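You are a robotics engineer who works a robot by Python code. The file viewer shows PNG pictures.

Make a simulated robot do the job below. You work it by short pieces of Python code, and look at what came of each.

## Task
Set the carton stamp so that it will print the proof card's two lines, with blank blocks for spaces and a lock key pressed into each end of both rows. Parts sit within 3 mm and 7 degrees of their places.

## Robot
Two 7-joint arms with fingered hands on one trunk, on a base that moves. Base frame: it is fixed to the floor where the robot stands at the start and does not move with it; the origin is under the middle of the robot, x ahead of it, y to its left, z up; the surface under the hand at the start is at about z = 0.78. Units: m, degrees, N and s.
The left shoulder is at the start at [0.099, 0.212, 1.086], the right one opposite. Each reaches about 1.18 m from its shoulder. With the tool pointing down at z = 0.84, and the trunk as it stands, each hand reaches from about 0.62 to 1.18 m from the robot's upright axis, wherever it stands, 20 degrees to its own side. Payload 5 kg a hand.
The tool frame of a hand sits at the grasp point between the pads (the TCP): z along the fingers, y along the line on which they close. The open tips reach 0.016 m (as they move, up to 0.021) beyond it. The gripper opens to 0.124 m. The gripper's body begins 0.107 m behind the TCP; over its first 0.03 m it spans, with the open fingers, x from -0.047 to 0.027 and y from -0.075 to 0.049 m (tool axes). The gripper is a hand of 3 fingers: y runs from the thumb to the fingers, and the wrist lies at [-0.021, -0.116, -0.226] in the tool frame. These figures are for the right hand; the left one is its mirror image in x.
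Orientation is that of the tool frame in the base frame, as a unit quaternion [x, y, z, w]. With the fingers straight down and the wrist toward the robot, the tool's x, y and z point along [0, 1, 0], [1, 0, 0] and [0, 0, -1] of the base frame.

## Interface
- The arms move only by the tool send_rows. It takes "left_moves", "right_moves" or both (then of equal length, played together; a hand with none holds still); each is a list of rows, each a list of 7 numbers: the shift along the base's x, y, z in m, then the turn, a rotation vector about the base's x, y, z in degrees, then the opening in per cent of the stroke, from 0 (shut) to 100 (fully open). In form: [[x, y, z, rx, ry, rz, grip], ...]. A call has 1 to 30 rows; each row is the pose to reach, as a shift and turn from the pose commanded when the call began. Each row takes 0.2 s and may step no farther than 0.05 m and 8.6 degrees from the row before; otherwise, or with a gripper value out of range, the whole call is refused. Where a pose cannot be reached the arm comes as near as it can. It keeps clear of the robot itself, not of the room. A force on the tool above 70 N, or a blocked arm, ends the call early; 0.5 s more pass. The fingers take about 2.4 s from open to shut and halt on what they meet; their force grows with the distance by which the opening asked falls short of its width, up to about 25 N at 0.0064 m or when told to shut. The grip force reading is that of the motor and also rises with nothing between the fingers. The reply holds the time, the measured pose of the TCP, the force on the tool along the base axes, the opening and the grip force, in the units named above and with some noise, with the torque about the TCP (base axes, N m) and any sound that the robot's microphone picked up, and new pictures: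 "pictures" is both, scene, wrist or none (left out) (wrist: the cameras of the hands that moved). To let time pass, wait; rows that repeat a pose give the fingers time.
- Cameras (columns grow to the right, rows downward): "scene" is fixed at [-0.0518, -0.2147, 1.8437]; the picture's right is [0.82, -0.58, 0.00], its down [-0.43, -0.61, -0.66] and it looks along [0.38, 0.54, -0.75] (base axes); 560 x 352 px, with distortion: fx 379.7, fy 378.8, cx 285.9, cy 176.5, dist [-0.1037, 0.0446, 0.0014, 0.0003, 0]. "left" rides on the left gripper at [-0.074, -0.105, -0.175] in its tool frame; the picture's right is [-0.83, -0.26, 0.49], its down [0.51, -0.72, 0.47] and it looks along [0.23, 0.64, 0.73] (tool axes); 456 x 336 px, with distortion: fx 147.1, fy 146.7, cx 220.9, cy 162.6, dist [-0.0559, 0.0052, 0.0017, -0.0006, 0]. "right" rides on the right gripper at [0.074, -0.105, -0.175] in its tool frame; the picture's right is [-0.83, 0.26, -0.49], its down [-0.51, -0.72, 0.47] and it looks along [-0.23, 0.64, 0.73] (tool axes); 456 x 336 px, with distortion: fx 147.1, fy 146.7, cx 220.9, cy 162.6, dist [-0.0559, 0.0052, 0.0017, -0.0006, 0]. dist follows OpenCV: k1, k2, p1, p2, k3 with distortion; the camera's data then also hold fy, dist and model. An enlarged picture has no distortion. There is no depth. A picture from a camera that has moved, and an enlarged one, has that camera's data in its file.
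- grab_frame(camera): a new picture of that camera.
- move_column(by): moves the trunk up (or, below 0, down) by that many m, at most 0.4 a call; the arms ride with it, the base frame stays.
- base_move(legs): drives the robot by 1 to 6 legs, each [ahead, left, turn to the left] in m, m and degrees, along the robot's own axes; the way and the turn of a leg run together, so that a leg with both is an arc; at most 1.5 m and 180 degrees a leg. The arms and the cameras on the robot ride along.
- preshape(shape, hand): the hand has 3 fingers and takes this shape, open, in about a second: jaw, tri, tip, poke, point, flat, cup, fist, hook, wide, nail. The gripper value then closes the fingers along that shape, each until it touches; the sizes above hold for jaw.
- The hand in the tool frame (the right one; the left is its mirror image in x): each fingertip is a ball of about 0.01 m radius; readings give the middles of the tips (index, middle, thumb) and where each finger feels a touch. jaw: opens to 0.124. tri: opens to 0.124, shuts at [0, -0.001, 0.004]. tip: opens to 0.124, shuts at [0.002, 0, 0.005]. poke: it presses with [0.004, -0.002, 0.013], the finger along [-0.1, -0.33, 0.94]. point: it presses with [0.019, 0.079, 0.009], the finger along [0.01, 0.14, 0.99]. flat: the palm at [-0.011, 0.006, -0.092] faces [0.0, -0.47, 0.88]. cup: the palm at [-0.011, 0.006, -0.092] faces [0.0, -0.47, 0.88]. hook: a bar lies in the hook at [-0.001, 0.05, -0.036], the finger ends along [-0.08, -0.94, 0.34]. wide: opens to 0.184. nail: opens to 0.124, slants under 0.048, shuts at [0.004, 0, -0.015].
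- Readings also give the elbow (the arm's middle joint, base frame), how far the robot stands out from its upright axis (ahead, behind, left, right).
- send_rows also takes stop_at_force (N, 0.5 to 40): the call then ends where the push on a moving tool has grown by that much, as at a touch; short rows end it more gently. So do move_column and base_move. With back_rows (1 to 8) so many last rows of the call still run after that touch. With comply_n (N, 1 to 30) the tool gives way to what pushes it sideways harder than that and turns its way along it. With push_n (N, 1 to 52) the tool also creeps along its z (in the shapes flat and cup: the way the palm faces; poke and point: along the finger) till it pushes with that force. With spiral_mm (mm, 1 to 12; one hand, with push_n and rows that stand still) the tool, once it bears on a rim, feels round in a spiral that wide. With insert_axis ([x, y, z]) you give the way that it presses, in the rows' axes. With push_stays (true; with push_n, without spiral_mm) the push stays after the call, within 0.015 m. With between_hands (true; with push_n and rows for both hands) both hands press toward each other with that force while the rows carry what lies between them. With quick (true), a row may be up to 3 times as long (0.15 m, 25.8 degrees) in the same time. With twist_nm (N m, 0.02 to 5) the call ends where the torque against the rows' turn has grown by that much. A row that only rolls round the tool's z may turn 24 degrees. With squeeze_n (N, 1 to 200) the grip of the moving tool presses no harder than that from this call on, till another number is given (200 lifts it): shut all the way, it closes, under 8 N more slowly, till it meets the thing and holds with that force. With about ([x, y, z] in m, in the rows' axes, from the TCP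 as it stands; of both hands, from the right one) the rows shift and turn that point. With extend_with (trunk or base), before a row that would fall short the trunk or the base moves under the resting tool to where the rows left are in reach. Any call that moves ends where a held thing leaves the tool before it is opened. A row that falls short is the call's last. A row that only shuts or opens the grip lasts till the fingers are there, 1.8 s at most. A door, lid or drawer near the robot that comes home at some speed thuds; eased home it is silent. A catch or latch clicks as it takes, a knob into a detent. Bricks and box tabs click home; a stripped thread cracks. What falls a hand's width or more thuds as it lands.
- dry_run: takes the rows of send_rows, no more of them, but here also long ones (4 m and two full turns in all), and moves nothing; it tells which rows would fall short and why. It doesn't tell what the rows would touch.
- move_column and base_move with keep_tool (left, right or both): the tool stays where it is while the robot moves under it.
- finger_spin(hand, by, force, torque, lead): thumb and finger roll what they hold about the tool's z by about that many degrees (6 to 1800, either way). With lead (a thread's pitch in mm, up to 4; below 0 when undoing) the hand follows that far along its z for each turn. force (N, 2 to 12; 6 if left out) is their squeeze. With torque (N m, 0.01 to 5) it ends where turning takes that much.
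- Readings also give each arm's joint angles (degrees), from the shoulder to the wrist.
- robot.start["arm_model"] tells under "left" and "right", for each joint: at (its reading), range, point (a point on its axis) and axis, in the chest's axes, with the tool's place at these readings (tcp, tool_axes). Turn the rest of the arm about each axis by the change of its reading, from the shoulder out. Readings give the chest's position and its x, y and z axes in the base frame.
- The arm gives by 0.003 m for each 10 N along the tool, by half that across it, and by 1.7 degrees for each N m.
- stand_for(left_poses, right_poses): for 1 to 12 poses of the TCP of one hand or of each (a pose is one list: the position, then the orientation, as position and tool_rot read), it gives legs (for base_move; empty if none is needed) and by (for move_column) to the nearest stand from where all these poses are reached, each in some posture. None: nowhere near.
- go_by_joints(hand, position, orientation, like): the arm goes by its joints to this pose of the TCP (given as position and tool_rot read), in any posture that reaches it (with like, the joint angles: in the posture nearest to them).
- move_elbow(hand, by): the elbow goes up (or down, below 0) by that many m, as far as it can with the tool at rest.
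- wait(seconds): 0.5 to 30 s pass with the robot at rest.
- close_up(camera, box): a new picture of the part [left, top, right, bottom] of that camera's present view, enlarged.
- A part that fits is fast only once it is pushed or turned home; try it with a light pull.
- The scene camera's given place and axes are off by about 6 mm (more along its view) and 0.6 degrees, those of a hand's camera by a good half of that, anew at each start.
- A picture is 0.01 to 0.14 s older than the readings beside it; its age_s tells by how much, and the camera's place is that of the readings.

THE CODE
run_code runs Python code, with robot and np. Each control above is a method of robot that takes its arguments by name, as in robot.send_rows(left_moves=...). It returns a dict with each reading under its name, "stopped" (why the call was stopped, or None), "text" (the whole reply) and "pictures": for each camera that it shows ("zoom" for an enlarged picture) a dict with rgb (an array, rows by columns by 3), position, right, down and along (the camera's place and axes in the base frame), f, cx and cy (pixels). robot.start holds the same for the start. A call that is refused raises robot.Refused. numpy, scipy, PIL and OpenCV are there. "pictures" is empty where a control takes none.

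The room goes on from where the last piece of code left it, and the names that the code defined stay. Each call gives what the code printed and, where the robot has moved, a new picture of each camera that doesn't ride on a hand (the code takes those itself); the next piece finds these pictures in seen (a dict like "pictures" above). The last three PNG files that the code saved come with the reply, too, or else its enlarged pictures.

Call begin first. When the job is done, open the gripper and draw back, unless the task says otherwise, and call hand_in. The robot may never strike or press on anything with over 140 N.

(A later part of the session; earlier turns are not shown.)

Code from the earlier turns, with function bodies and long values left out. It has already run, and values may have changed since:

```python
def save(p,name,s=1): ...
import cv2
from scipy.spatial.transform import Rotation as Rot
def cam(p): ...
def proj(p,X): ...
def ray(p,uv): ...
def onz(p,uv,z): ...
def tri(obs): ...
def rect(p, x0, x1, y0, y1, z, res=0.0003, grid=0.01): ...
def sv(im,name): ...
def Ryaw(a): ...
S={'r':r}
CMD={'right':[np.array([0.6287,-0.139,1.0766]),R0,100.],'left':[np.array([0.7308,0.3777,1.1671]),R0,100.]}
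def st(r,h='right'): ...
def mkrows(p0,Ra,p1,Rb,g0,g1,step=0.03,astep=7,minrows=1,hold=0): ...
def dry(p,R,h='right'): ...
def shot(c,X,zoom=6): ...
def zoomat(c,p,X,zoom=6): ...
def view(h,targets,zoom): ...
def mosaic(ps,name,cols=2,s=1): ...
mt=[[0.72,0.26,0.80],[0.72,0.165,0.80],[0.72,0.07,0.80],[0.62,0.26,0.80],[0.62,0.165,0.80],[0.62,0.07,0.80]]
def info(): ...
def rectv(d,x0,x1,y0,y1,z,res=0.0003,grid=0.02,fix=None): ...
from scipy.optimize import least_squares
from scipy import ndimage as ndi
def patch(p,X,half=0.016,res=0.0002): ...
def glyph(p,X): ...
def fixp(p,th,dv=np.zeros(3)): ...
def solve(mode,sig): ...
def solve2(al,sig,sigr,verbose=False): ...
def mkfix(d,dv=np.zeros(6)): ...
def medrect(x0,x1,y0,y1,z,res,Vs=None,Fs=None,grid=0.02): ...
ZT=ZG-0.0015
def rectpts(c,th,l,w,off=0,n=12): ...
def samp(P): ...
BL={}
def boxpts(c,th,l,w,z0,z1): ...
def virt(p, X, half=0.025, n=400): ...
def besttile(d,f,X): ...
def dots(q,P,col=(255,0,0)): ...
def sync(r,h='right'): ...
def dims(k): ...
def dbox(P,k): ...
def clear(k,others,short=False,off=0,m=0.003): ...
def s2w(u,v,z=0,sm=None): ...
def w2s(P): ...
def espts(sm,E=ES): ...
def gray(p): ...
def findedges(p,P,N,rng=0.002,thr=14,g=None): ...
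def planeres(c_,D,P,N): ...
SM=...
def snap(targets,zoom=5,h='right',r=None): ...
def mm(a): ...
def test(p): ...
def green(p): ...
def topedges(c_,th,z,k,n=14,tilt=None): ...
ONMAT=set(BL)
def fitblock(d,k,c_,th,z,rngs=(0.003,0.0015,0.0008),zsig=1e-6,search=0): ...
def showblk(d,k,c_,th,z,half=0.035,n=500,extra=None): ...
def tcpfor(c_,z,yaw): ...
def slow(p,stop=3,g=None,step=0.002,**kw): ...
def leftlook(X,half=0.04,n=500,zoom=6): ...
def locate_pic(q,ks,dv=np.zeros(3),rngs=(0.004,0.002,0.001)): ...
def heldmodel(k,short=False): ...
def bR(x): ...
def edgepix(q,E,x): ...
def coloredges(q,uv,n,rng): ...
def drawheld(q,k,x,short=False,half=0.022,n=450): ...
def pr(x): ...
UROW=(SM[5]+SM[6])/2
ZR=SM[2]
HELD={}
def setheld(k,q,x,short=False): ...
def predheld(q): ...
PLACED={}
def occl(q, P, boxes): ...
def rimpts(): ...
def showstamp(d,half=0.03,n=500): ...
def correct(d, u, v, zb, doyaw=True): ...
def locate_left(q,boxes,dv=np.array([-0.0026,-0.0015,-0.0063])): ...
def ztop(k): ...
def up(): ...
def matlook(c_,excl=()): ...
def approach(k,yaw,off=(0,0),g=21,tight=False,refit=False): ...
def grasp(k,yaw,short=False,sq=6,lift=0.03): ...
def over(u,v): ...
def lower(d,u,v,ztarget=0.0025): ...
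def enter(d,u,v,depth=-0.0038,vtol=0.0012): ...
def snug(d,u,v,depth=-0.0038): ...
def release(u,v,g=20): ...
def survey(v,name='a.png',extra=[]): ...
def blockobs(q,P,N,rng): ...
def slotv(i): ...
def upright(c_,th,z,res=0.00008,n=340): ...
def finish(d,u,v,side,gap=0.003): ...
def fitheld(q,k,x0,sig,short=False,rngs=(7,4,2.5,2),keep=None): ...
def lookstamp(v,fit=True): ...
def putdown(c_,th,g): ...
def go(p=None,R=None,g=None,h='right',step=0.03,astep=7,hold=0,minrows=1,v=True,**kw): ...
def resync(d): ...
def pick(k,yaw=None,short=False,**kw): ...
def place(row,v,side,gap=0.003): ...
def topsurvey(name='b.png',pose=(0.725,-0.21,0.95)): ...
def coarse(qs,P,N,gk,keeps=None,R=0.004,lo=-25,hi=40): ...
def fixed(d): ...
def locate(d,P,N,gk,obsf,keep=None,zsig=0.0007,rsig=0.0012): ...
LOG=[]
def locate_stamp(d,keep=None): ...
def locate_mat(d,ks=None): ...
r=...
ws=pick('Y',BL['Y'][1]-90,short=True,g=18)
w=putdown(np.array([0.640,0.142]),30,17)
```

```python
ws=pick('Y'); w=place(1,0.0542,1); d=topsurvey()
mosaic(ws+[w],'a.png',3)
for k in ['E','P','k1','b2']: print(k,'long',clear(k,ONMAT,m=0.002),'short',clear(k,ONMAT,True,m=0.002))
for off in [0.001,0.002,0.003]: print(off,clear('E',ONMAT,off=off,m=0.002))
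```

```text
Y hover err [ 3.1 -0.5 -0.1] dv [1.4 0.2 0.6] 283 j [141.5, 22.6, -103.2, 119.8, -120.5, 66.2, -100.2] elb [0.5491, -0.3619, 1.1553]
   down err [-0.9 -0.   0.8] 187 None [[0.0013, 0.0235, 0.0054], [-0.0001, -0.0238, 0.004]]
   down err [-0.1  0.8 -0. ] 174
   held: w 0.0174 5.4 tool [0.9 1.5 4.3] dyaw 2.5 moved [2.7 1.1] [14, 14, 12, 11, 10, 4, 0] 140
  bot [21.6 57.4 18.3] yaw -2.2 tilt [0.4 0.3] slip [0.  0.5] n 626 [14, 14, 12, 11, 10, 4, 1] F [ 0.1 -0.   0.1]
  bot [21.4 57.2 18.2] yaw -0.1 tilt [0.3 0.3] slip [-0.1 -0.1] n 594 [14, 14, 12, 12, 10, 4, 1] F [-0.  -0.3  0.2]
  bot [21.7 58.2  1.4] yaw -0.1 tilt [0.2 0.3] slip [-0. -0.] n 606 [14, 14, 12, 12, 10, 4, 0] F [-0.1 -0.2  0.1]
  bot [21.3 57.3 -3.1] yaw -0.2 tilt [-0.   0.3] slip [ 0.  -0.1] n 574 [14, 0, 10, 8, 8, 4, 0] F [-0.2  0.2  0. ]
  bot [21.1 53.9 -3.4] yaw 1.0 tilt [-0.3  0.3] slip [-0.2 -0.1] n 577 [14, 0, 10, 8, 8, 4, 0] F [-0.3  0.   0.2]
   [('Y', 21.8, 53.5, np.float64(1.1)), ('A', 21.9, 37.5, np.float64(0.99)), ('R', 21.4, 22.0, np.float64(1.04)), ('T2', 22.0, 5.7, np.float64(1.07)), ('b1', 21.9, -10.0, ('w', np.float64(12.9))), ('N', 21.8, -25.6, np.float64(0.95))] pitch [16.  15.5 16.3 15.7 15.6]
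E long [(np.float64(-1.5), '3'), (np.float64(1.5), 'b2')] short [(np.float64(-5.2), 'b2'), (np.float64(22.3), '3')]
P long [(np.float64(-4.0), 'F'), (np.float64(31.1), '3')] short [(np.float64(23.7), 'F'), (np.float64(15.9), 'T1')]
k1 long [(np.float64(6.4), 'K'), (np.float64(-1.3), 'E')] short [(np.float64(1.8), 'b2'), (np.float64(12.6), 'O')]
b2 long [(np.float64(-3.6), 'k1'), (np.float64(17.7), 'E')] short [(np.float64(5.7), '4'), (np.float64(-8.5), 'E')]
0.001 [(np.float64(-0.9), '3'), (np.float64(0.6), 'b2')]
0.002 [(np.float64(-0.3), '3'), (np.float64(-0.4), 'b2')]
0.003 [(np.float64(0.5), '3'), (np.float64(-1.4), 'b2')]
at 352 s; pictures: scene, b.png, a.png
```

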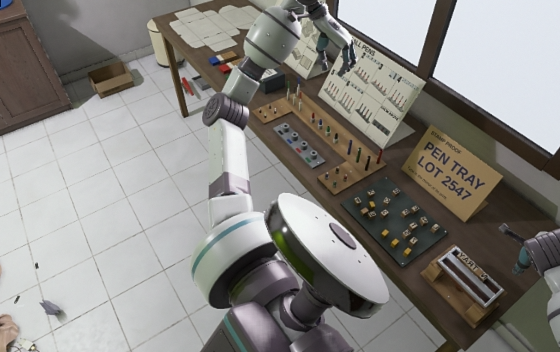

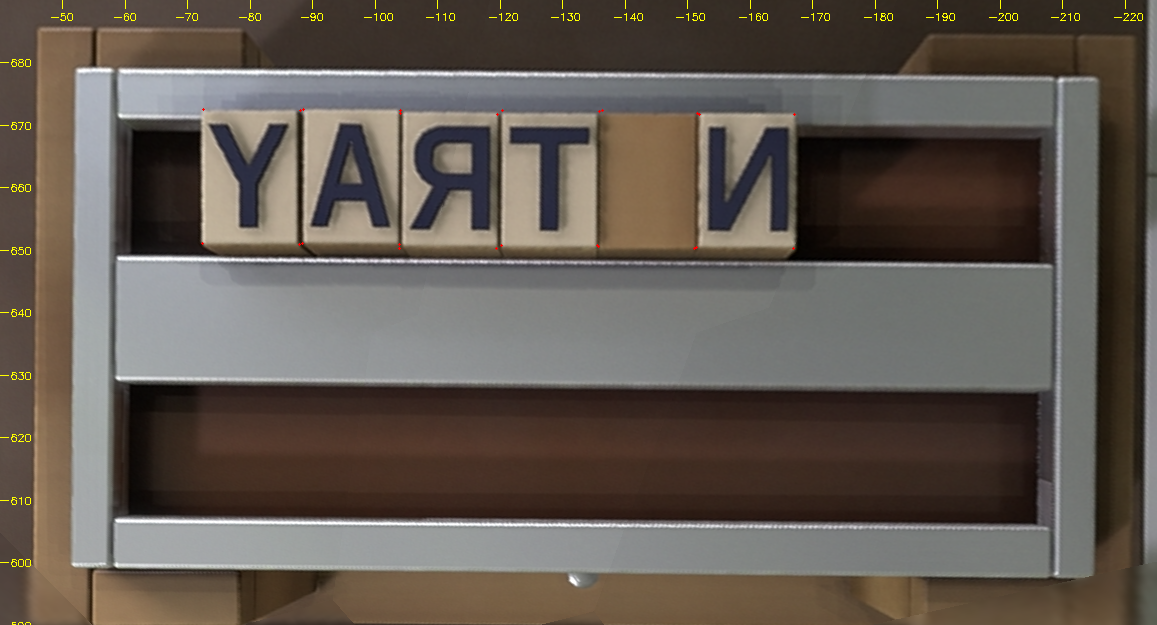

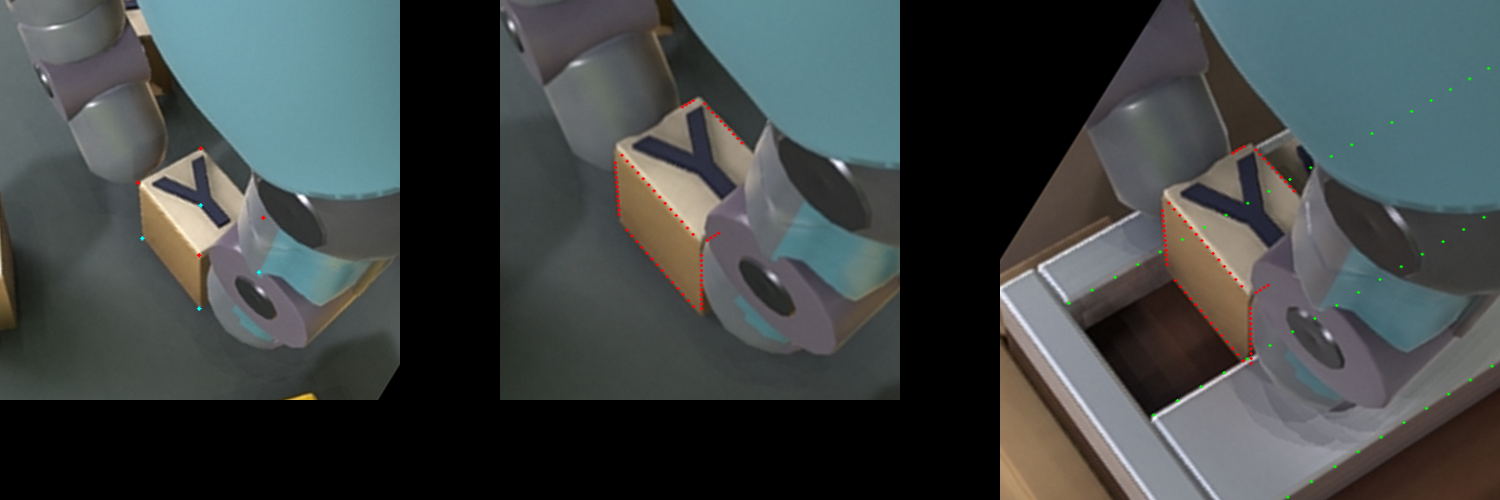

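```python
n_=np.array([np.sin(np.radians(16)),np.cos(np.radians(16))])
ws=pick('E',-11,off=0.0012*n_,g=20,tight=True); mosaic(ws,'a.png',3)
w=place(1,-0.0408,-1,gap=0.0035); d=topsurvey()
mosaic(ws+[w],'a.png',3)
```

```text
E hover err [ 1.9  0.3 -1.3] dv [ 0.7 -0.5  0.6] 132 j [144.4, 3.2, -102.8, 113.0, -111.7, 91.9, -58.1] elb [0.5657, -0.2039, 1.1826]
   err [ 0.2 -1.5 -0.7]
   err [-0.4  0.5  0.5]
   err [-0.4  0.6  0.6]
   down err [ 0.3 -1.4 -0.4] 126 None [[0.0019, 0.0219, 0.0059], [0.0, -0.0232, 0.004]]
   down err [0.8 0.5 0. ] 112
   held: w 0.0183 6.4 tool [-1.2 -0.1  5.1] dyaw -6.9 moved [ 1.  -0.5] [4, 5, 8, 10, 10, 4, 0] 180
  bot [ 20.2 -44.9  17.6] yaw 0.3 tilt [-0.2  0.1] slip [ 0.  -0.1] n 517 [4, 4, 8, 8, 10, 4, 1] F [-0.1  0.2  0.2]
  bot [ 21.6 -44.6  17.6] yaw 0.3 tilt [-0.1 -0. ] slip [-0.1 -0. ] n 520 [4, 4, 5, 8, 9, 4, 1] F [-0.2 -0.1  0. ]
  bot [ 22.  -43.3   3.7] yaw 0.0 tilt [0.2 0. ] slip [0.  0.1] n 451 [4, 0, 6, 9, 6, 4, 1] F [-0.3 -0.2 -0.1]
   STOP stopped in row 7 (right hand): the force on the tool changed [-0.9, -1.0, 0.8] [[0.0021, 0.011, 0.0056], None, [0.0006, -0.0109, 0.0037]]
  bot [ 21.4 -44.4  -0.4] yaw 0.2 tilt [-0.3  0. ] slip [-0.   0.1] n 399 [8, 0, 9, 2, 5, 4, 0] F [-0.4 -0.2  0.7]
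   sweep 0.7 -0.2
  bot [ 22.1 -44.4  -0.9] yaw -0.2 tilt [-0.2  0.1] slip [-0.3  0. ] n 401 [6, 0, 8, 1, 5, 4, 0] F [-2.2  1.2  2.2]
   sweep -0.9 0.2
  bot [ 21.1 -44.3  -1.4] yaw -0.3 tilt [-0.2  0.1] slip [-0.3 -0. ] n 398 [4, 0, 2, 9, 6, 4, 0] F [-1.1  0.8  1.8]
   sweep 1.2 0.3
  bot [ 21.7 -44.   -1.4] yaw -1.5 tilt [-0.2  0.1] slip [-0.1  0.2] n 397 [5, 0, 3, 9, 3, 4, 0] F [-2.6  0.7  2.2]
   sweep -1.2 1.5
  bot [ 21.4 -43.3  -1.6] yaw 2.0 tilt [ 0.6 -0.1] slip [0.1 0.5] n 393 [8, 0, 0, 4, 6, 4, 0] F [-1.2  0.3  1.9]
Traceback (most recent call last):
  File "code54", line 4, in <module>
    w=place(1,-0.0408,-1,gap=0.0035); d=topsurvey()
  File "code48", line 22, in place
    return finish(d,u,v,side,gap)
  File "code46", line 3, in finish
    d=lower(d,u,v+side*gap); d=enter(d,u,v+side*gap); d=snug(d,u,v); w=showstamp(d,0.036,500)
                               ~~~~~^^^^^^^^^^^^^^^^
  File "code41", line 35, in enter
    raise RuntimeError('not in')
RuntimeError: not in
at 390 s; pictures: scene, a.png
```

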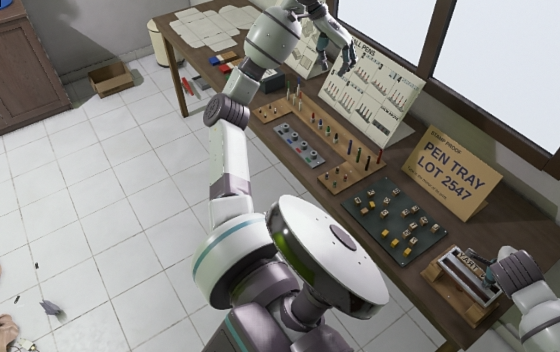

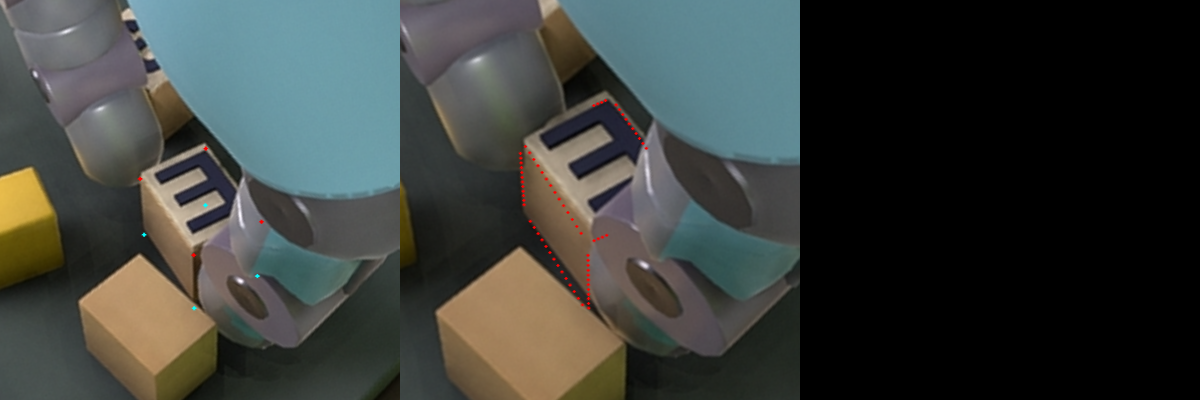

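```python
def multifit(q,k,x0,sig,short=False,keep=None,dths=(-8,-4,0,4,8),offs=(0,0.0012,-0.0012)):
    best=None
    for a in dths:
        for o in offs:
            for o2 in offs:
                xs=np.array(x0,float); xs[3]+=a; xs[0]+=o; xs[1]+=o2
                x,e=fitheld(q,k,xs,sig,short,rngs=(4,2),keep=keep); sc=sum(n*w for (n,_),w in zip(e,[1.5,1.5,1,1,.7,.5,.3]))-0.03*abs(a)
                if best is None or sc>best[0]: best=(sc,x,e)
    return best[1],best[2]
go(CMD['right'][0]+[0,-0.001,0.02],step=0.004)
d=lookstamp(-0.044,fit=False); q=fixed(d)(d['z'][0]); x0=predheld(q)
x,e=multifit(q,'E',x0,np.array([.001,.001,1e-4,3,2,0.7])); print(pr(x-x0),pr(x),e)
mosaic([drawheld(q,'E',x0),drawheld(q,'E',x)],'a.png',2,1.4)
```

```text
t=391.6 pos=[0.6629, -0.1768, 0.9153] yaw/tilt=[ 0.2 -0.5  8.4] F=[-0.6, -0.5, 0.4] w=0.0161 gf=5.6 stop=None
[ 0.83 -0.83 -0.    5.46 -0.38  0.06] [ 6.6261e+02 -1.7985e+02  9.0970e+02  7.0000e+00 -2.1000e-01 -0.0000e+00] [(13, 0.1), (13, 0.1), (11, -0.3), (2, 0.6), (8, -0.6), (1, 1.0), (0, None)]
at 392 s; pictures: scene, a.png
```

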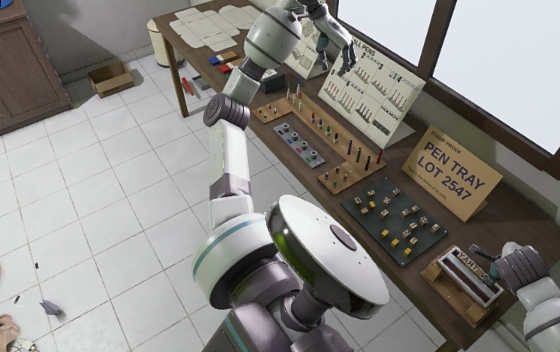

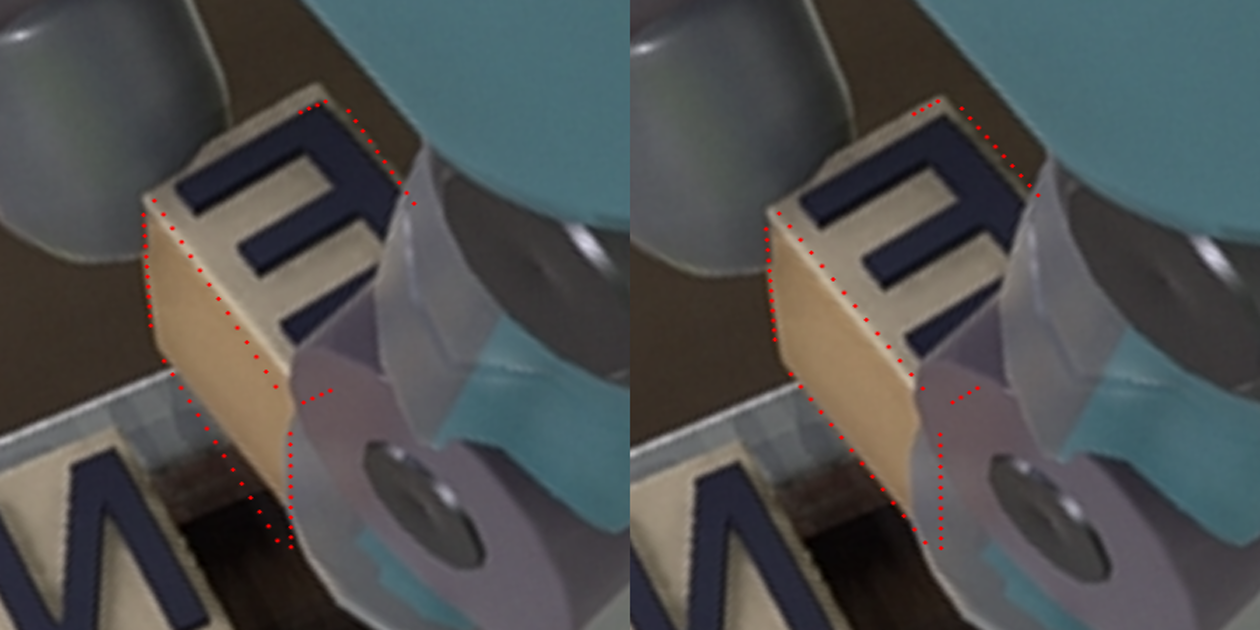

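```python
def fitheld(q,k,x0,sig,short=False,rngs=(7,4,2.5,2),keep=None):
    green(q); E=heldmodel(k,short); x=np.array(x0,float); sc=np.array([1e-3]*3+[3,3,3])
    if keep is not None: E=E[keep(bR(x).apply(E[:,:3])+x[:3])]
    def warm(U):
        a=[ndi.map_coordinates(q['_rgb'][...,i],[U[:,1],U[:,0]],order=1) for i in range(3)]; return (a[0]>a[2]*1.12+3)&(a[1]>a[2]*1.04)
    for rng in rngs:
        uv,n=edgepix(q,E,x); ok,U=coloredges(q,uv,n,rng); w1,w2=warm(U+2*n),warm(U-2*n)
        ok&=np.where((E[:,6]==3)|(E[:,6]==6)|(E[:,6]==0),w1&w2,w1|w2)
        def res(y):
            a,b=edgepix(q,E,y); return np.r_[((U-a)*b).sum(1)[ok],(y-x0)/sig]
        s=least_squares(lambda y:(lambda r:np.r_[np.sign(r[:-6])*np.sqrt(0.49*np.log1p(r[:-6]**2/0.49)),r[-6:]])(res(y)),x,x_scale=sc); x=s.x
    e=res(x)[:-6]; idx=E[ok,6]
    return x,[(int(((idx==i)&(np.abs(e)<1)).sum()),round(float(np.median(e[idx==i])),1) if (idx==i).any() else None) for i in range(7)]
x,e=multifit(q,'E',x0,np.array([.001,.001,1e-4,3,2,0.7])); print(pr(x-x0),e)
setheld('E',q,x); wa=drawheld(q,'E',x); resync(d)
def grasp(k,yaw,short=False,sq=6,lift=0.03):
    r=go(g=0,hold=2,squeeze_n=sq,v=False); c_=BL[k][0]
    d=snap([np.r_[c_+[0,0.008],ZT],np.r_[c_,ZT-0.008]],5); locate_mat(d,ONMAT-{k}) ; q=fixed(d)(d['z'][1])
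    th=BL[k][1]; st_=90 if short else 0; th=th+st_+180*np.round((yaw-th-st_)/180)
    c0=(d['vis']+d['R'].apply([0,-0.0,0]))[:2]; e=np.array([np.cos(np.radians(yaw)),np.sin(np.radians(yaw))]); c1=c_+e*((c0-c_)@e)
    x,e=multifit(q,k,np.r_[c1,ztop(k),yaw+1,0,0],np.array([.0015,.0015,1e-5,3,.01,.01]),short,dths=(-4,0,4))
    setheld(k,q,x,short); HELD['dth']=BL[k][1]-th; ONMAT.discard(k)
    print('   held: w',r['right_width'],r['right_grasp_force'],'tool',mm(d['R'].inv().apply(x[:3]-d['vis'])),'dyaw',round(x[3]-yaw,1),'moved',mm(x[:2]-c_),[a for a,b in e],d['nin'])
    w1=drawheld(q,k,x,short,0.03,400)
    r=go(CMD['right'][0]+[0,0,lift],step=0.006,v=False); assert r['right_grasp_force']>3 and r['right_width']>0.006,(r['right_width'],r['right_grasp_force'])
    return w1
def place(row,v,side,gap=0.003):
    u=row*UROW; S['sb']=np.zeros(3); d=over(u,v+side*gap); resync(d); S['sb']=np.zeros(3); S['d']=d
    assert abs(d['x'][4])<4 and abs(d['x'][5])<4 and d['e'][0][0]+d['e'][1][0]>=18 and d['e'][2][0]>=6 and d['nin']>250
    return finish(d,u,v,side,gap)
w=place(1,-0.0408,-1,gap=0.0035); d=topsurvey(); mosaic([wa,w],'a.png',2)
```

```text
[ 1.18 -0.8  -0.01  5.37 -0.54  0.27] [(12, 0.1), (12, -0.0), (8, -0.5), (0, None), (8, -0.6), (4, 0.3), (0, None)]
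  bot [ 21.5 -46.   17.7] yaw -0.1 tilt [-1.3  0.2] slip [-0.1  0.4] n 518 [4, 13, 8, 0, 8, 4, 0] F [ 0.1  0.3 -0.2]
Traceback (most recent call last):
  File "code56", line 32, in <module>
    w=place(1,-0.0408,-1,gap=0.0035); d=topsurvey(); mosaic([wa,w],'a.png',2)
  File "code56", line 30, in place
    assert abs(d['x'][4])<4 and abs(d['x'][5])<4 and d['e'][0][0]+d['e'][1][0]>=18 and d['e'][2][0]>=6 and d['nin']>250
           ^^^^^^^^^^^^^^^^^^^^^^^^^^^^^^^^^^^^^^^^^^^^^^^^^^^^^^^^^^^^^^^^^^^^^^^^^^^^^^^^^^^^^^^^^^^^^^^^^^^^^^^^^^^^
AssertionError
at 395 s; pictures: scene, 922_zoom.png, 923_zoom.png
```

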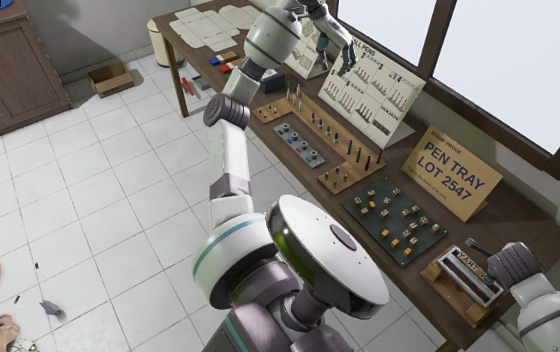

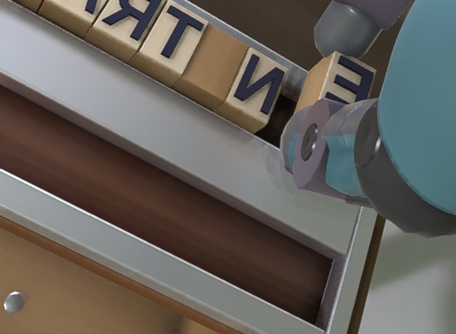

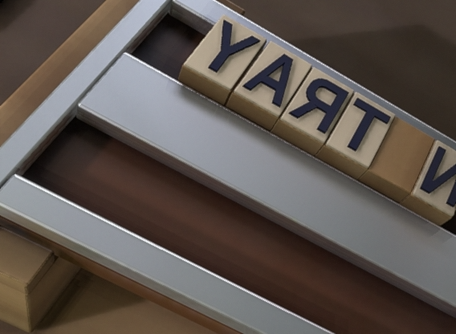

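```python
d=S['d']; q=d['q']; x2,e2=multifit(q,'E',d['x'],np.array([.001,.001,1e-4,3,2,0.7]),dths=(-2,0,2),offs=(0,0.0006,-0.0006)); print(pr(x2-d['x']),e2,d['e'])
mosaic([drawheld(q,'E',d['x'],False,0.018,650),drawheld(q,'E',x2,False,0.018,650)],'a.png',2)
```

```text
[-1.39  0.42 -0.02  1.89 -1.03 -0.04] [(12, 0.2), (12, 0.5), (11, 0.4), (0, None), (6, -0.9), (0, -1.2), (0, None)] [(4, -1.2), (13, 0.0), (8, -0.5), (0, None), (8, 0.0), (4, 0.2), (0, None)]
at 395 s; pictures: a.png
```

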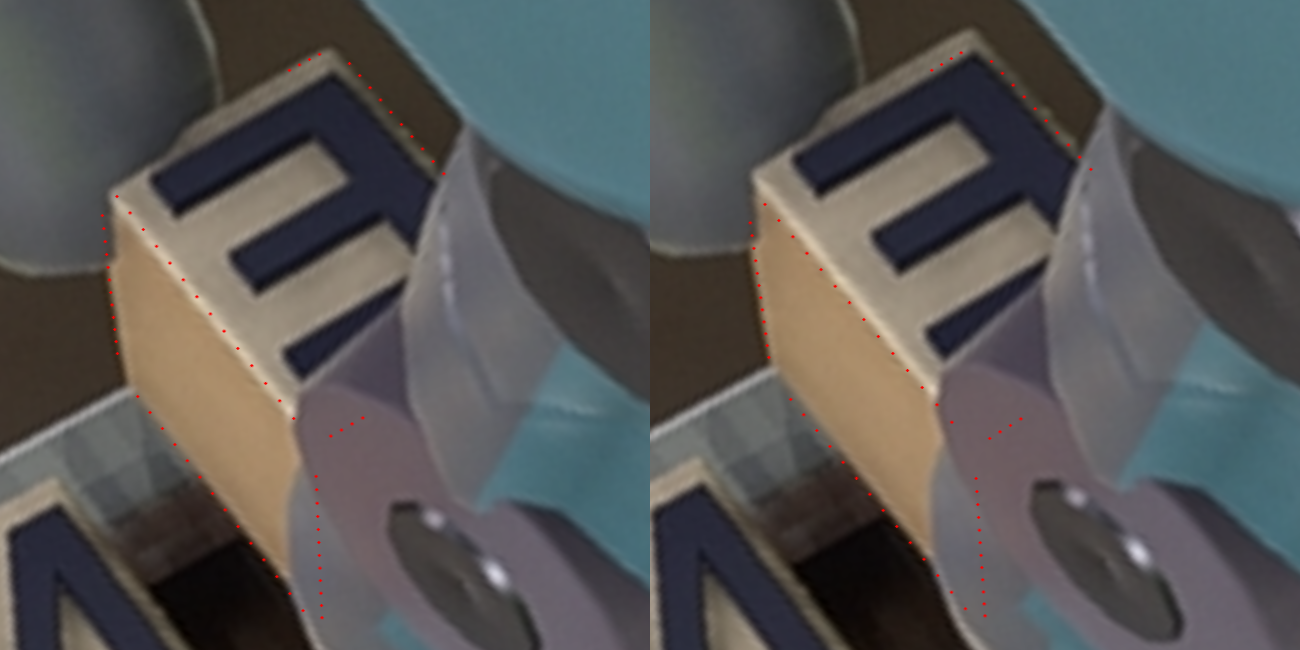

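```python
w=finish(d,UROW,-0.0408,-1,0.0035); d=topsurvey(); save({'rgb':w['rgb']},'a.png')
```

```text
bot [ 21.4 -44.4  17.9] yaw -0.4 tilt [-2.3  0.2] slip [0.  0.3] n 517 [11, 13, 8, 0, 3, 4, 0] F [ 0.1 -0.2  0.3]
  bot [ 21.9 -44.7   2. ] yaw -0.9 tilt [-2.9  0.3] slip [-0.1  0.3] n 460 [11, 0, 7, 0, 2, 4, 0] F [-0.2 -0.1 -0.3]
  bot [ 21.9 -42.9  -3.2] yaw -0.5 tilt [-2.3  0.2] slip [-0.1  0.5] n 437 [11, 0, 0, 0, 0, 4, 0] F [-0.   0.2 -0.4]
  bot [ 21.9 -41.5  -4.1] yaw -0.5 tilt [-2.4  0.2] slip [0.  0.5] n 419 [12, 0, 0, 0, 0, 4, 0] F [ 0.2  0.  -0.4]
  bot [ 21.7 -42.   -3.2] yaw -0.4 tilt [-2.2  0.4] slip [-0.2  0.1] n 439 [12, 0, 0, 0, 0, 4, 0] F [ 0.1  0.2 -0.1]
  bot [ 21.5 -40.3  -4.1] yaw -0.0 tilt [-2.2  0.3] slip [0.1 0.2] n 426 [0, 0, 0, 0, 4, 4, 0] F [ 1.  -0.2  0.4]
   [('Y', 21.8, 54.1, np.float64(1.12)), ('A', 21.9, 38.6, np.float64(1.0)), ('R', 21.4, 23.1, np.float64(1.05)), ('T2', 21.9, 6.9, np.float64(1.09)), ('b1', 21.9, -10.0, ('w', np.float64(13.1))), ('N', 21.4, -24.4, np.float64(0.96)), ('E', 21.5, -40.7, np.float64(0.96))] pitch [15.5 15.5 16.2 16.9 14.4 16.3]
at 410 s; pictures: scene, b.png, a.png
```

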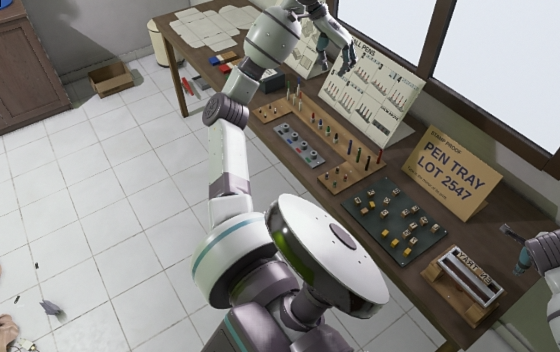

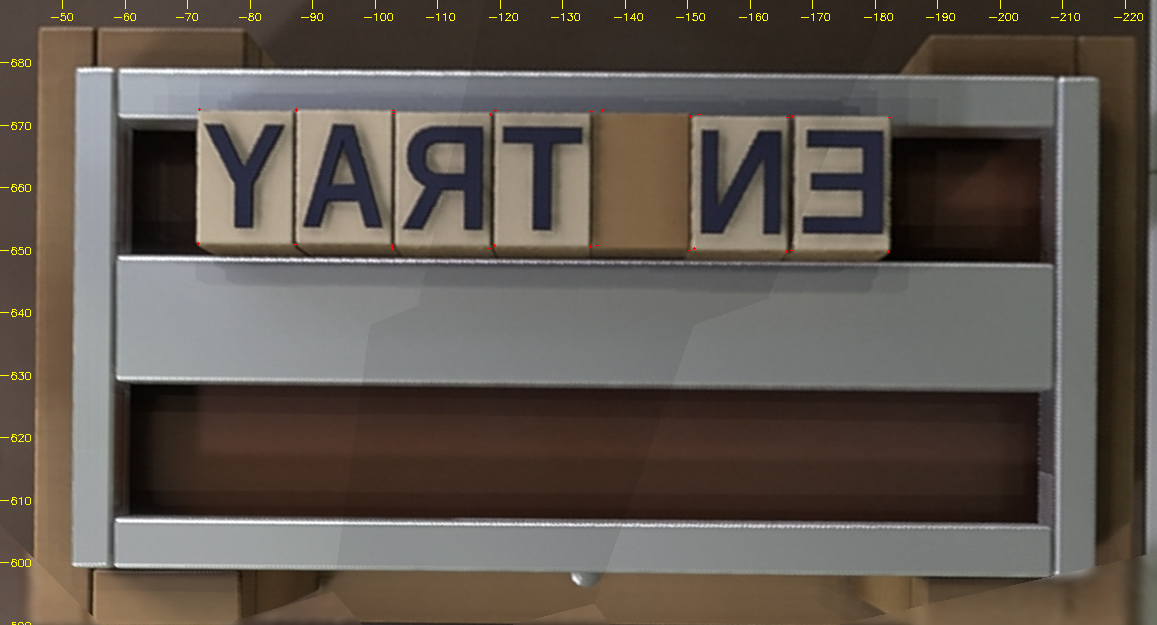

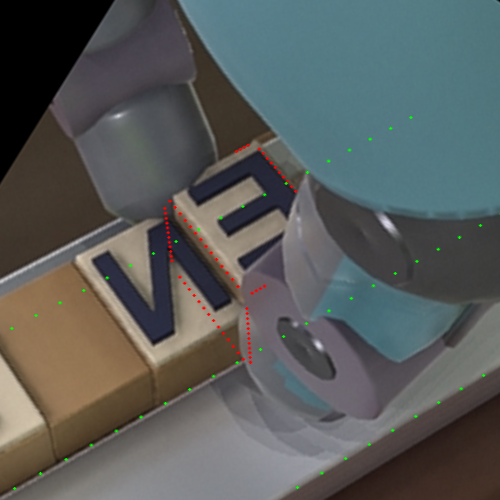

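```python
PLACED['b1'][0]=(PLACED['T2'][0]+PLACED['N'][0])/2
def matsurvey(name='b.png'):
    up(); go([0.74,0.085,0.93],Ryaw(0),v=False); d=snap(mt,3.5); locate_mat(d); resync(d); o={}
    for k in sorted(ONMAT):
        fb=fitblock(d,k,*BL[k],ztop(k),search=0.003); ok=min(fb[3][0]+fb[3][1],fb[3][2]+fb[3][3])>=20
        o[k]=(mm(fb[0]-BL[k][0]).tolist(),round(float(fb[1]-BL[k][1]),1),ok)
        if ok and (np.linalg.norm(fb[0]-BL[k][0])>0.0006 or abs(fb[1]-BL[k][1])>2): BL[k]=[fb[0],fb[1]]
    print(d['nin'],o); im=rectv(d,0.55,0.78,0.01,0.32,ZT,0.0003,0.02,fixed(d))
    for k in ONMAT:
        for P in boxpts(*BL[k],*dims(k),0,0)[:4]: cv2.circle(im,(int(round((0.32-P[1])/0.0003)),int(round((0.78-P[0])/0.0003))),2,(255,0,0),-1)
    sv(im,name)
matsurvey()
print(dry(tcpfor(BL['P'][0],0.93,-90),Ryaw(-90)))
ws=pick('P',BL['P'][1]-90,short=True,g=18); w=putdown(np.array([0.642,0.142]),10,17)
mosaic(ws+[w],'a.png',3)
```

```text
1853 {'2': ([0.0, 0.0], 0.2, True), '3': ([-0.1, 0.0], 0.1, True), '4': ([0.0, -0.0], 0.0, True), '5': ([-0.1, -0.0], -0.1, True), '7': ([-0.1, -0.1], 0.4, True), 'B': ([0.0, 0.0], 0.1, True), 'F': ([-0.0, 0.1], -0.2, True), 'K': ([0.1, 0.1], -0.3, True), 'L': ([1.3, -0.1], 0.7, True), 'O': ([-0.0, 0.0], 0.2, True), 'P': ([-0.0, 0.0], -0.1, True), 'T1': ([-0.0, -0.1], 0.1, True), 'b2': ([0.1, 0.5], -0.6, True), 'k1': ([0.2, -0.1], 0.0, True), 'k2': ([0.2, -0.2], -0.0, True), 'k3': ([0.1, -0.0], 0.0, True), 'k4': ([0.1, -0.0], 0.0, True)}
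every row is in reach
right fingertips at the last pose, as now bent (base frame): [[0.699, 0.128, 0.924], [0.684, 0.155, 0.987], [0.697, 0.175, 0.926]]
P hover err [-2.5 -0.2 -0.5] dv [-0.7  1.   0.5] 182 j [141.1, -2.7, -104.7, 81.9, -80.4, 114.1, -9.7] elb [0.5721, -0.1538, 1.145]
   down err [1.9 1.8 0.2] 164 None [[0.0019, 0.021, 0.0058], [0.0004, -0.0225, 0.0047]]
   down err [-1.   0.3  0.4] 142
   held: w 0.0092 5.8 tool [ 1.7 -1.2  4.2] dyaw 4.3 moved [-0.3  0.7] [14, 14, 12, 12, 6, 2, 4] 91
   put: height 0.5 [643.2 141.3] 9.6 129 [145.7, -1.9, -110.2, 93.2, -76.7, 106.3, -6.9]
   now P [643.2 141.2] 7.2 [13, 14, 13, 3] 229
at 437 s; pictures: scene, b.png, a.png
```

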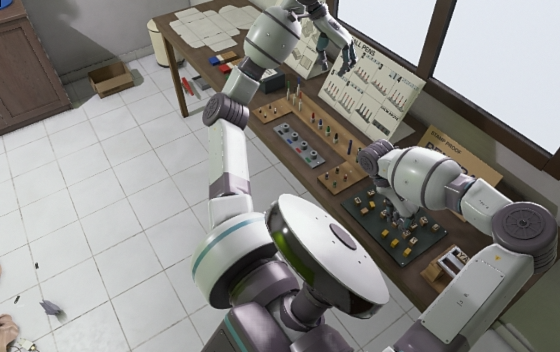

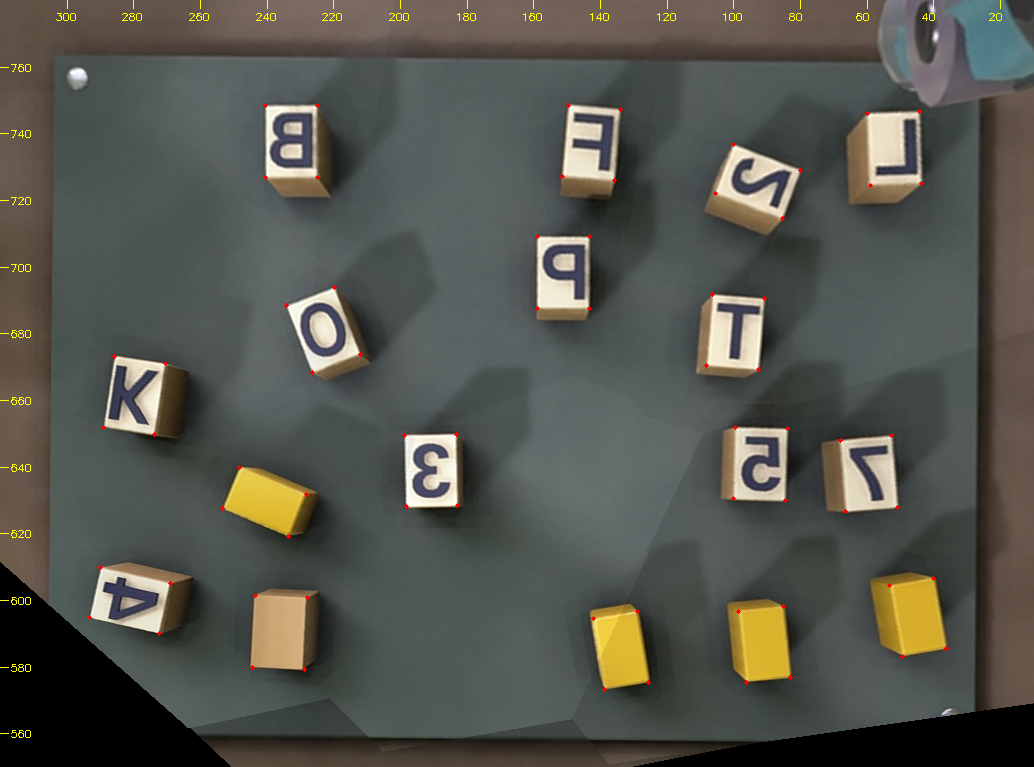

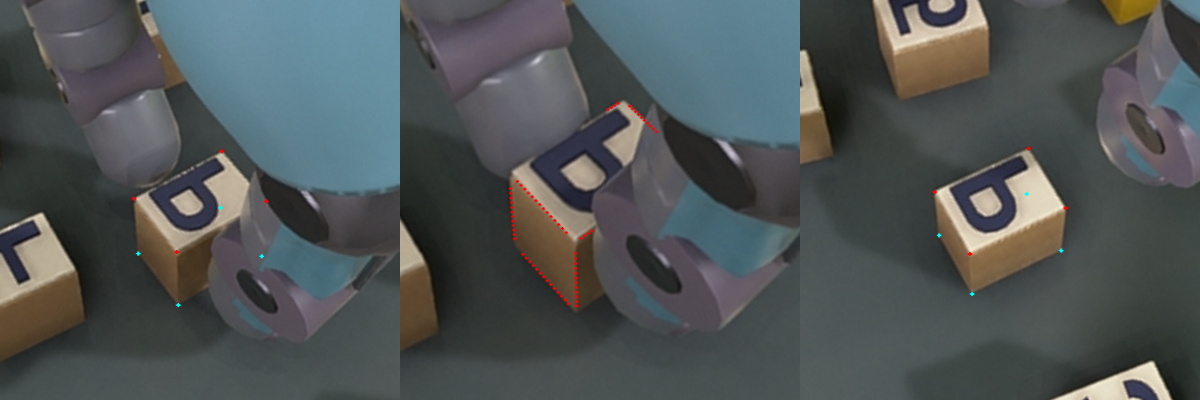

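```python
PIN=np.array([0.0014,-0.0002,0])
ws=pick('P',BL['P'][1]-1.5); w=place(1,-0.0556,-1,gap=0.0038); d=topsurvey()
mosaic(ws+[w],'a.png',3)
```

```text
P hover err [ 4.  -1.7 -1.1] dv [ 0.9 -1.1  0.3] 197 j [144.8, 17.4, -104.0, 118.9, -118.1, 79.6, -78.8] elb [0.5578, -0.3223, 1.1687]
   down err [-2.   0.1  0.9] 174 None [[0.0021, 0.0232, 0.005], [0.0003, -0.0242, 0.0041]]
   down err [ 0.6  0.1 -0.1] 169
   held: w 0.0183 5.9 tool [1.3 0.8 4.5] dyaw 2.0 moved [1.5 0.2] [14, 14, 12, 12, 0, 4, 0] 131
  bot [ 20.6 -56.8  18.1] yaw -0.0 tilt [0.2 0.5] slip [0.  0.1] n 455 [14, 14, 12, 11, 3, 4, 0] F [-0.1 -0.2  0.3]
  bot [ 21.7 -59.   18. ] yaw 0.0 tilt [0.3 0.6] slip [ 0.  -0.1] n 449 [14, 14, 12, 11, 3, 4, 0] F [ 0.   0.1 -0.2]
  bot [ 21.  -59.8   2.7] yaw 0.3 tilt [0.3 0.6] slip [-0. -0.] n 392 [14, 2, 10, 1, 0, 4, 0] F [ 0.4 -0.1 -0.3]
  bot [ 21.  -59.8   1.8] yaw -0.0 tilt [0.1 0.7] slip [ 0.  -0.1] n 393 [14, 2, 10, 0, 0, 4, 0] F [ 0.1 -0.3 -0.2]
  bot [ 22.5 -59.6   1.7] yaw -0.2 tilt [0.1 0.6] slip [ 0.1 -0.1] n 389 [14, 1, 9, 3, 1, 4, 0] F [ 0.4 -0.2 -0.1]
  bot [ 22.5 -59.5   2.8] yaw -0.3 tilt [0.2 0.6] slip [ 0.1 -0. ] n 388 [14, 1, 10, 2, 1, 4, 0] F [-0.2 -0.1  0.2]
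   STOP stopped in row 7 (right hand): the force on the tool changed [-0.1, 1.3, 0.2] [[0.0019, 0.0129, 0.0053], None, [0.0016, -0.0118, 0.0062]]
  bot [ 21.3 -59.2  -3.8] yaw 0.4 tilt [-0.1  0.7] slip [-0.1 -0. ] n 379 [14, 0, 4, 0, 0, 4, 0] F [-0.3  0.2  1.1]
  bot [ 21.1 -55.   -3.8] yaw 0.0 tilt [0.4 0.6] slip [0.1 0.2] n 386 [0, 0, 0, 0, 3, 4, 0] F [-0.1 -0.1 -0.4]
  bot [ 21.6 -55.7  -3.7] yaw 0.3 tilt [0.4 0.6] slip [-0.1  0. ] n 382 [14, 0, 0, 0, 2, 4, 0] F [-0.4  0.2 -0. ]
   [('Y', 21.8, 54.6, np.float64(1.12)), ('A', 21.8, 39.1, np.float64(0.98)), ('R', 21.4, 23.6, np.float64(1.04)), ('T2', 22.0, 7.4, np.float64(1.07)), ('b1', 21.7, -8.8, ('w', np.float64(12.9))), ('N', 21.3, -24.0, np.float64(0.96)), ('E', 21.5, -39.8, np.float64(0.96)), ('P', 22.1, -55.9, np.float64(1.04))] pitch [15.5 15.5 16.2 16.2 15.2 15.8 16.1]
at 473 s; pictures: scene, b.png, a.png
```

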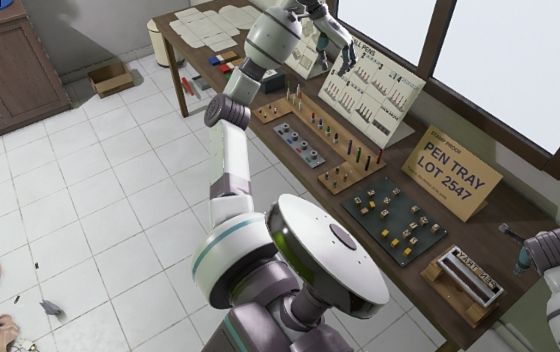

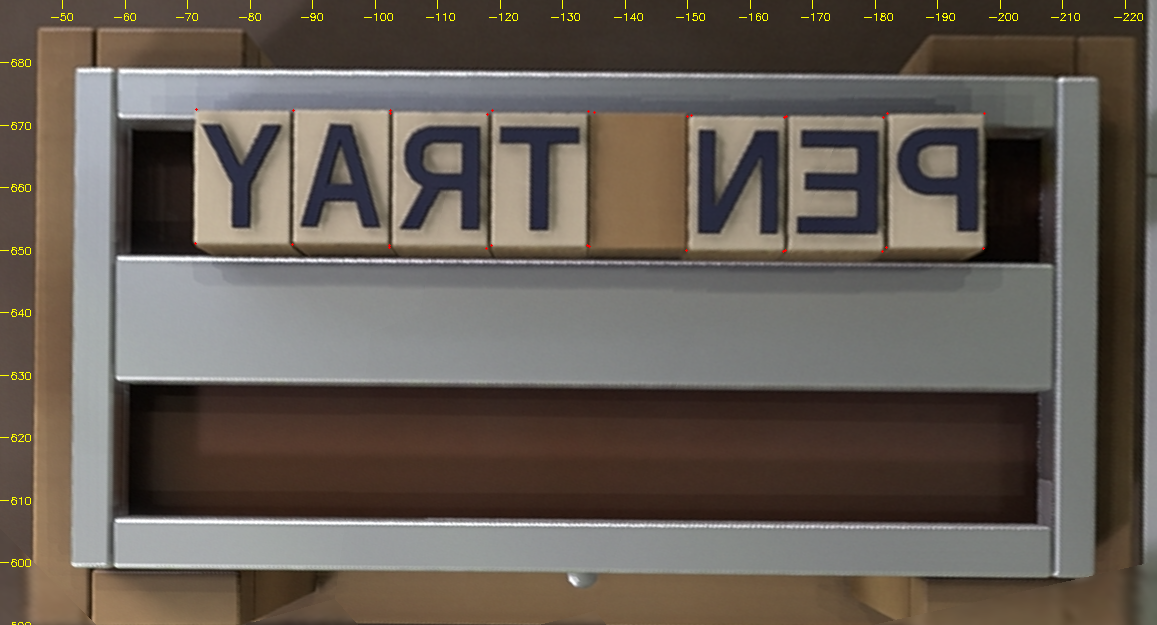

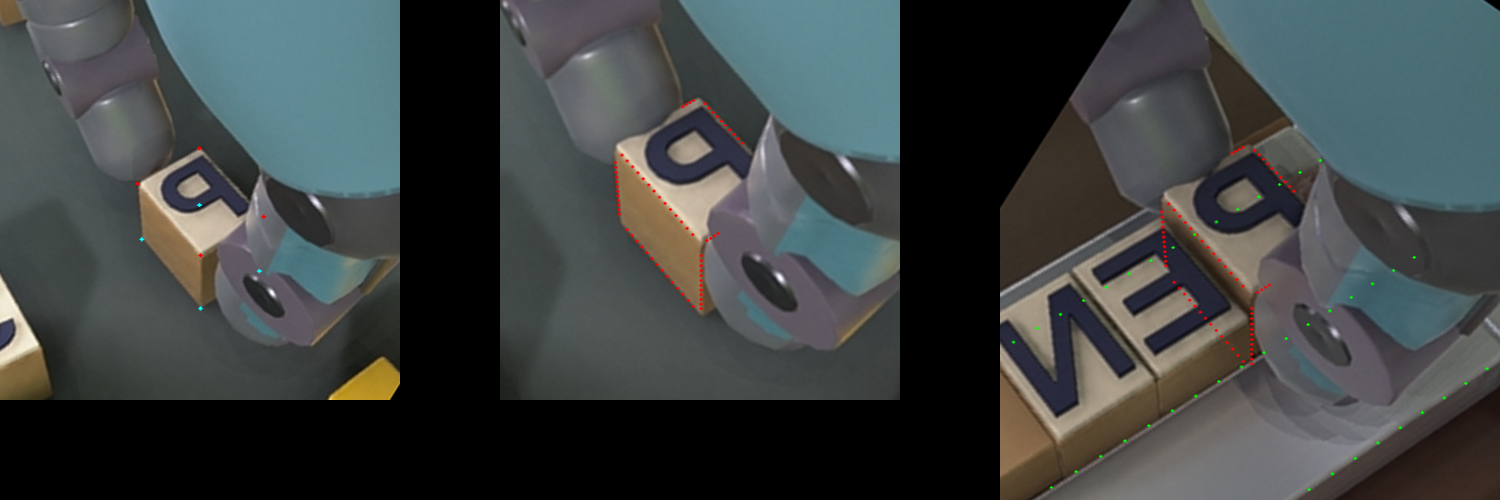

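```python
PLACED['b1'][0]=(PLACED['T2'][0]+PLACED['N'][0])/2
ws=pick('k2',BL['k2'][1]-1.5)
u=UROW; v=0.0705; S['sb']=np.zeros(3); d=over(u,v+0.001); resync(d); S['sb']=np.zeros(3); w=showstamp(d,0.03,400)
mosaic(ws+[w],'a.png',3,1.1)
```

```text
k2 hover err [ 2.3 -1.5  1. ] dv [ 1.5 -1.1 -0.5] 96 j [142.1, 18.4, -100.3, 126.7, -119.5, 85.1, -75.9] elb [0.5612, -0.3287, 1.1526]
   down err [ 1.9 -0.4 -0.9] 93 None [[0.0021, 0.0228, 0.0053], [0.0, -0.0238, 0.0038]]
   down err [-0.5 -0.8  0.4] 88
   held: w 0.0145 5.6 tool [ 1.3 -0.2  4.9] dyaw 4.0 moved [-2.3  0.3] [13, 14, 12, 0, 0, 0, 0] 0
  bot [18.6 73.8 18.8] yaw -0.6 tilt [0.8 0.2] slip [-0.4  0.4] n 547 [13, 11, 11, 2, 0, 1, 0] F [-0.1 -0.1 -0.4]
at 490 s; pictures: scene, a.png
```

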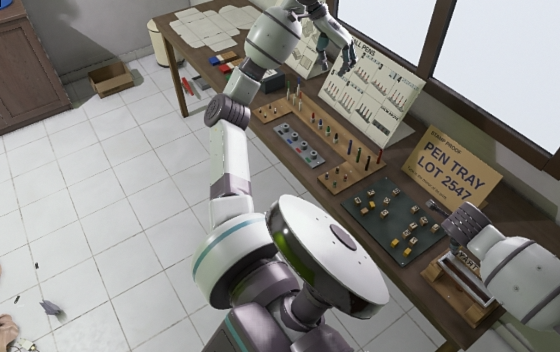

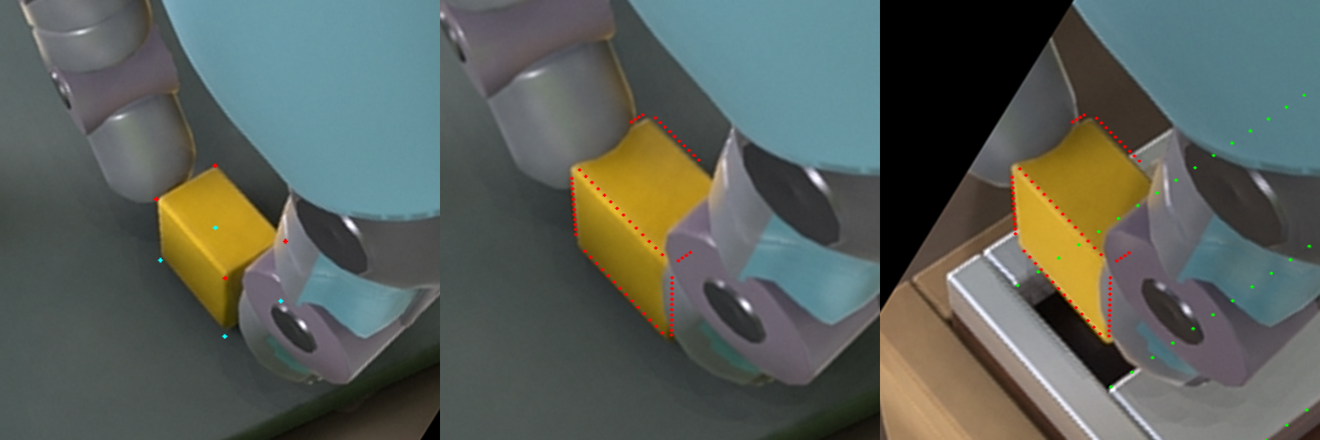

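```python
print(dry([0.70,0.24,1.03],Ryaw(-80),'left'))
go([0.70,0.42,1.10],Ryaw(-80),h='left'); go([0.70,0.24,1.03],h='left'); print(S['r']['left_joint angles'],S['r']['left_elbow'])
d=lookstamp(v); resync(d); x=d['x']
def leftfix(v):
    ql=shot('left',s2w(0.005,v,0.005),6)
    hb=[boxpts(c_,th,*dims(kk),ZR,ZR+0.012) for kk,(c_,th) in PLACED.items()]+[boxpts(CMD['right'][0][:2],0,0.08,0.025,ZR,CMD['right'][0][2]+0.02)]
    qL=locate_left(ql,hb,S.get('ldv',np.array([-0.003,-0.001,-0.004]))); S['ldv']=qL['dv']; return qL
qL=leftfix(v); print(mm(qL['dv']),qL['stat'])
w=drawheld(qL,'k2',x,False,0.03,650)
for uv in proj(w,rimpts()): cv2.circle(w['rgb'],(int(round(uv[0]*16)),int(round(uv[1]*16))),14,(0,255,0),-1,cv2.LINE_AA,4)
mosaic([drawheld(d['q'],'k2',x,False,0.02,650),w],'a.png',2)
```

```text
every row is in reach
left fingertips at the last pose, as now bent (base frame): [[0.698, 0.212, 1.024], [0.72, 0.216, 1.024], [0.696, 0.27, 1.025]]
t=491.0 pos=[0.6988, 0.4215, 1.0988] yaw/tilt=[  0.1   0.1 -80.2] F=[0.2, 0.0, 0.2] w=0.0362 gf=0.1 stop=None
t=492.9 pos=[0.7018, 0.2428, 1.0306] yaw/tilt=[  0.4  -0.2 -80. ] F=[-0.5, 0.2, 0.4] w=0.0362 gf=0.0 stop=None
[115.4, 53.1, -44.9, 100.2, 108.7, -94.0, -29.4] [0.4137, 0.5761, 1.0006]
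  bot [18.5 74.  19. ] yaw -1.0 tilt [1.3 0.2] slip [ 0.  -0.1] n 560 [13, 13, 12, 2, 0, 0, 0] F [ 0.  -0.4 -0.1]
[-1.9 -1.5 -7.3] {(4, 1): (12, -0.86), (4, -1): (74, 0.37), (5, -1): (72, 0.13), (7, 1): (10, 0.86), (7, -1): (5, -0.87), (8, 1): (18, 0.08), (8, -1): (12, -0.01)}
at 493 s; pictures: scene, a.png
```

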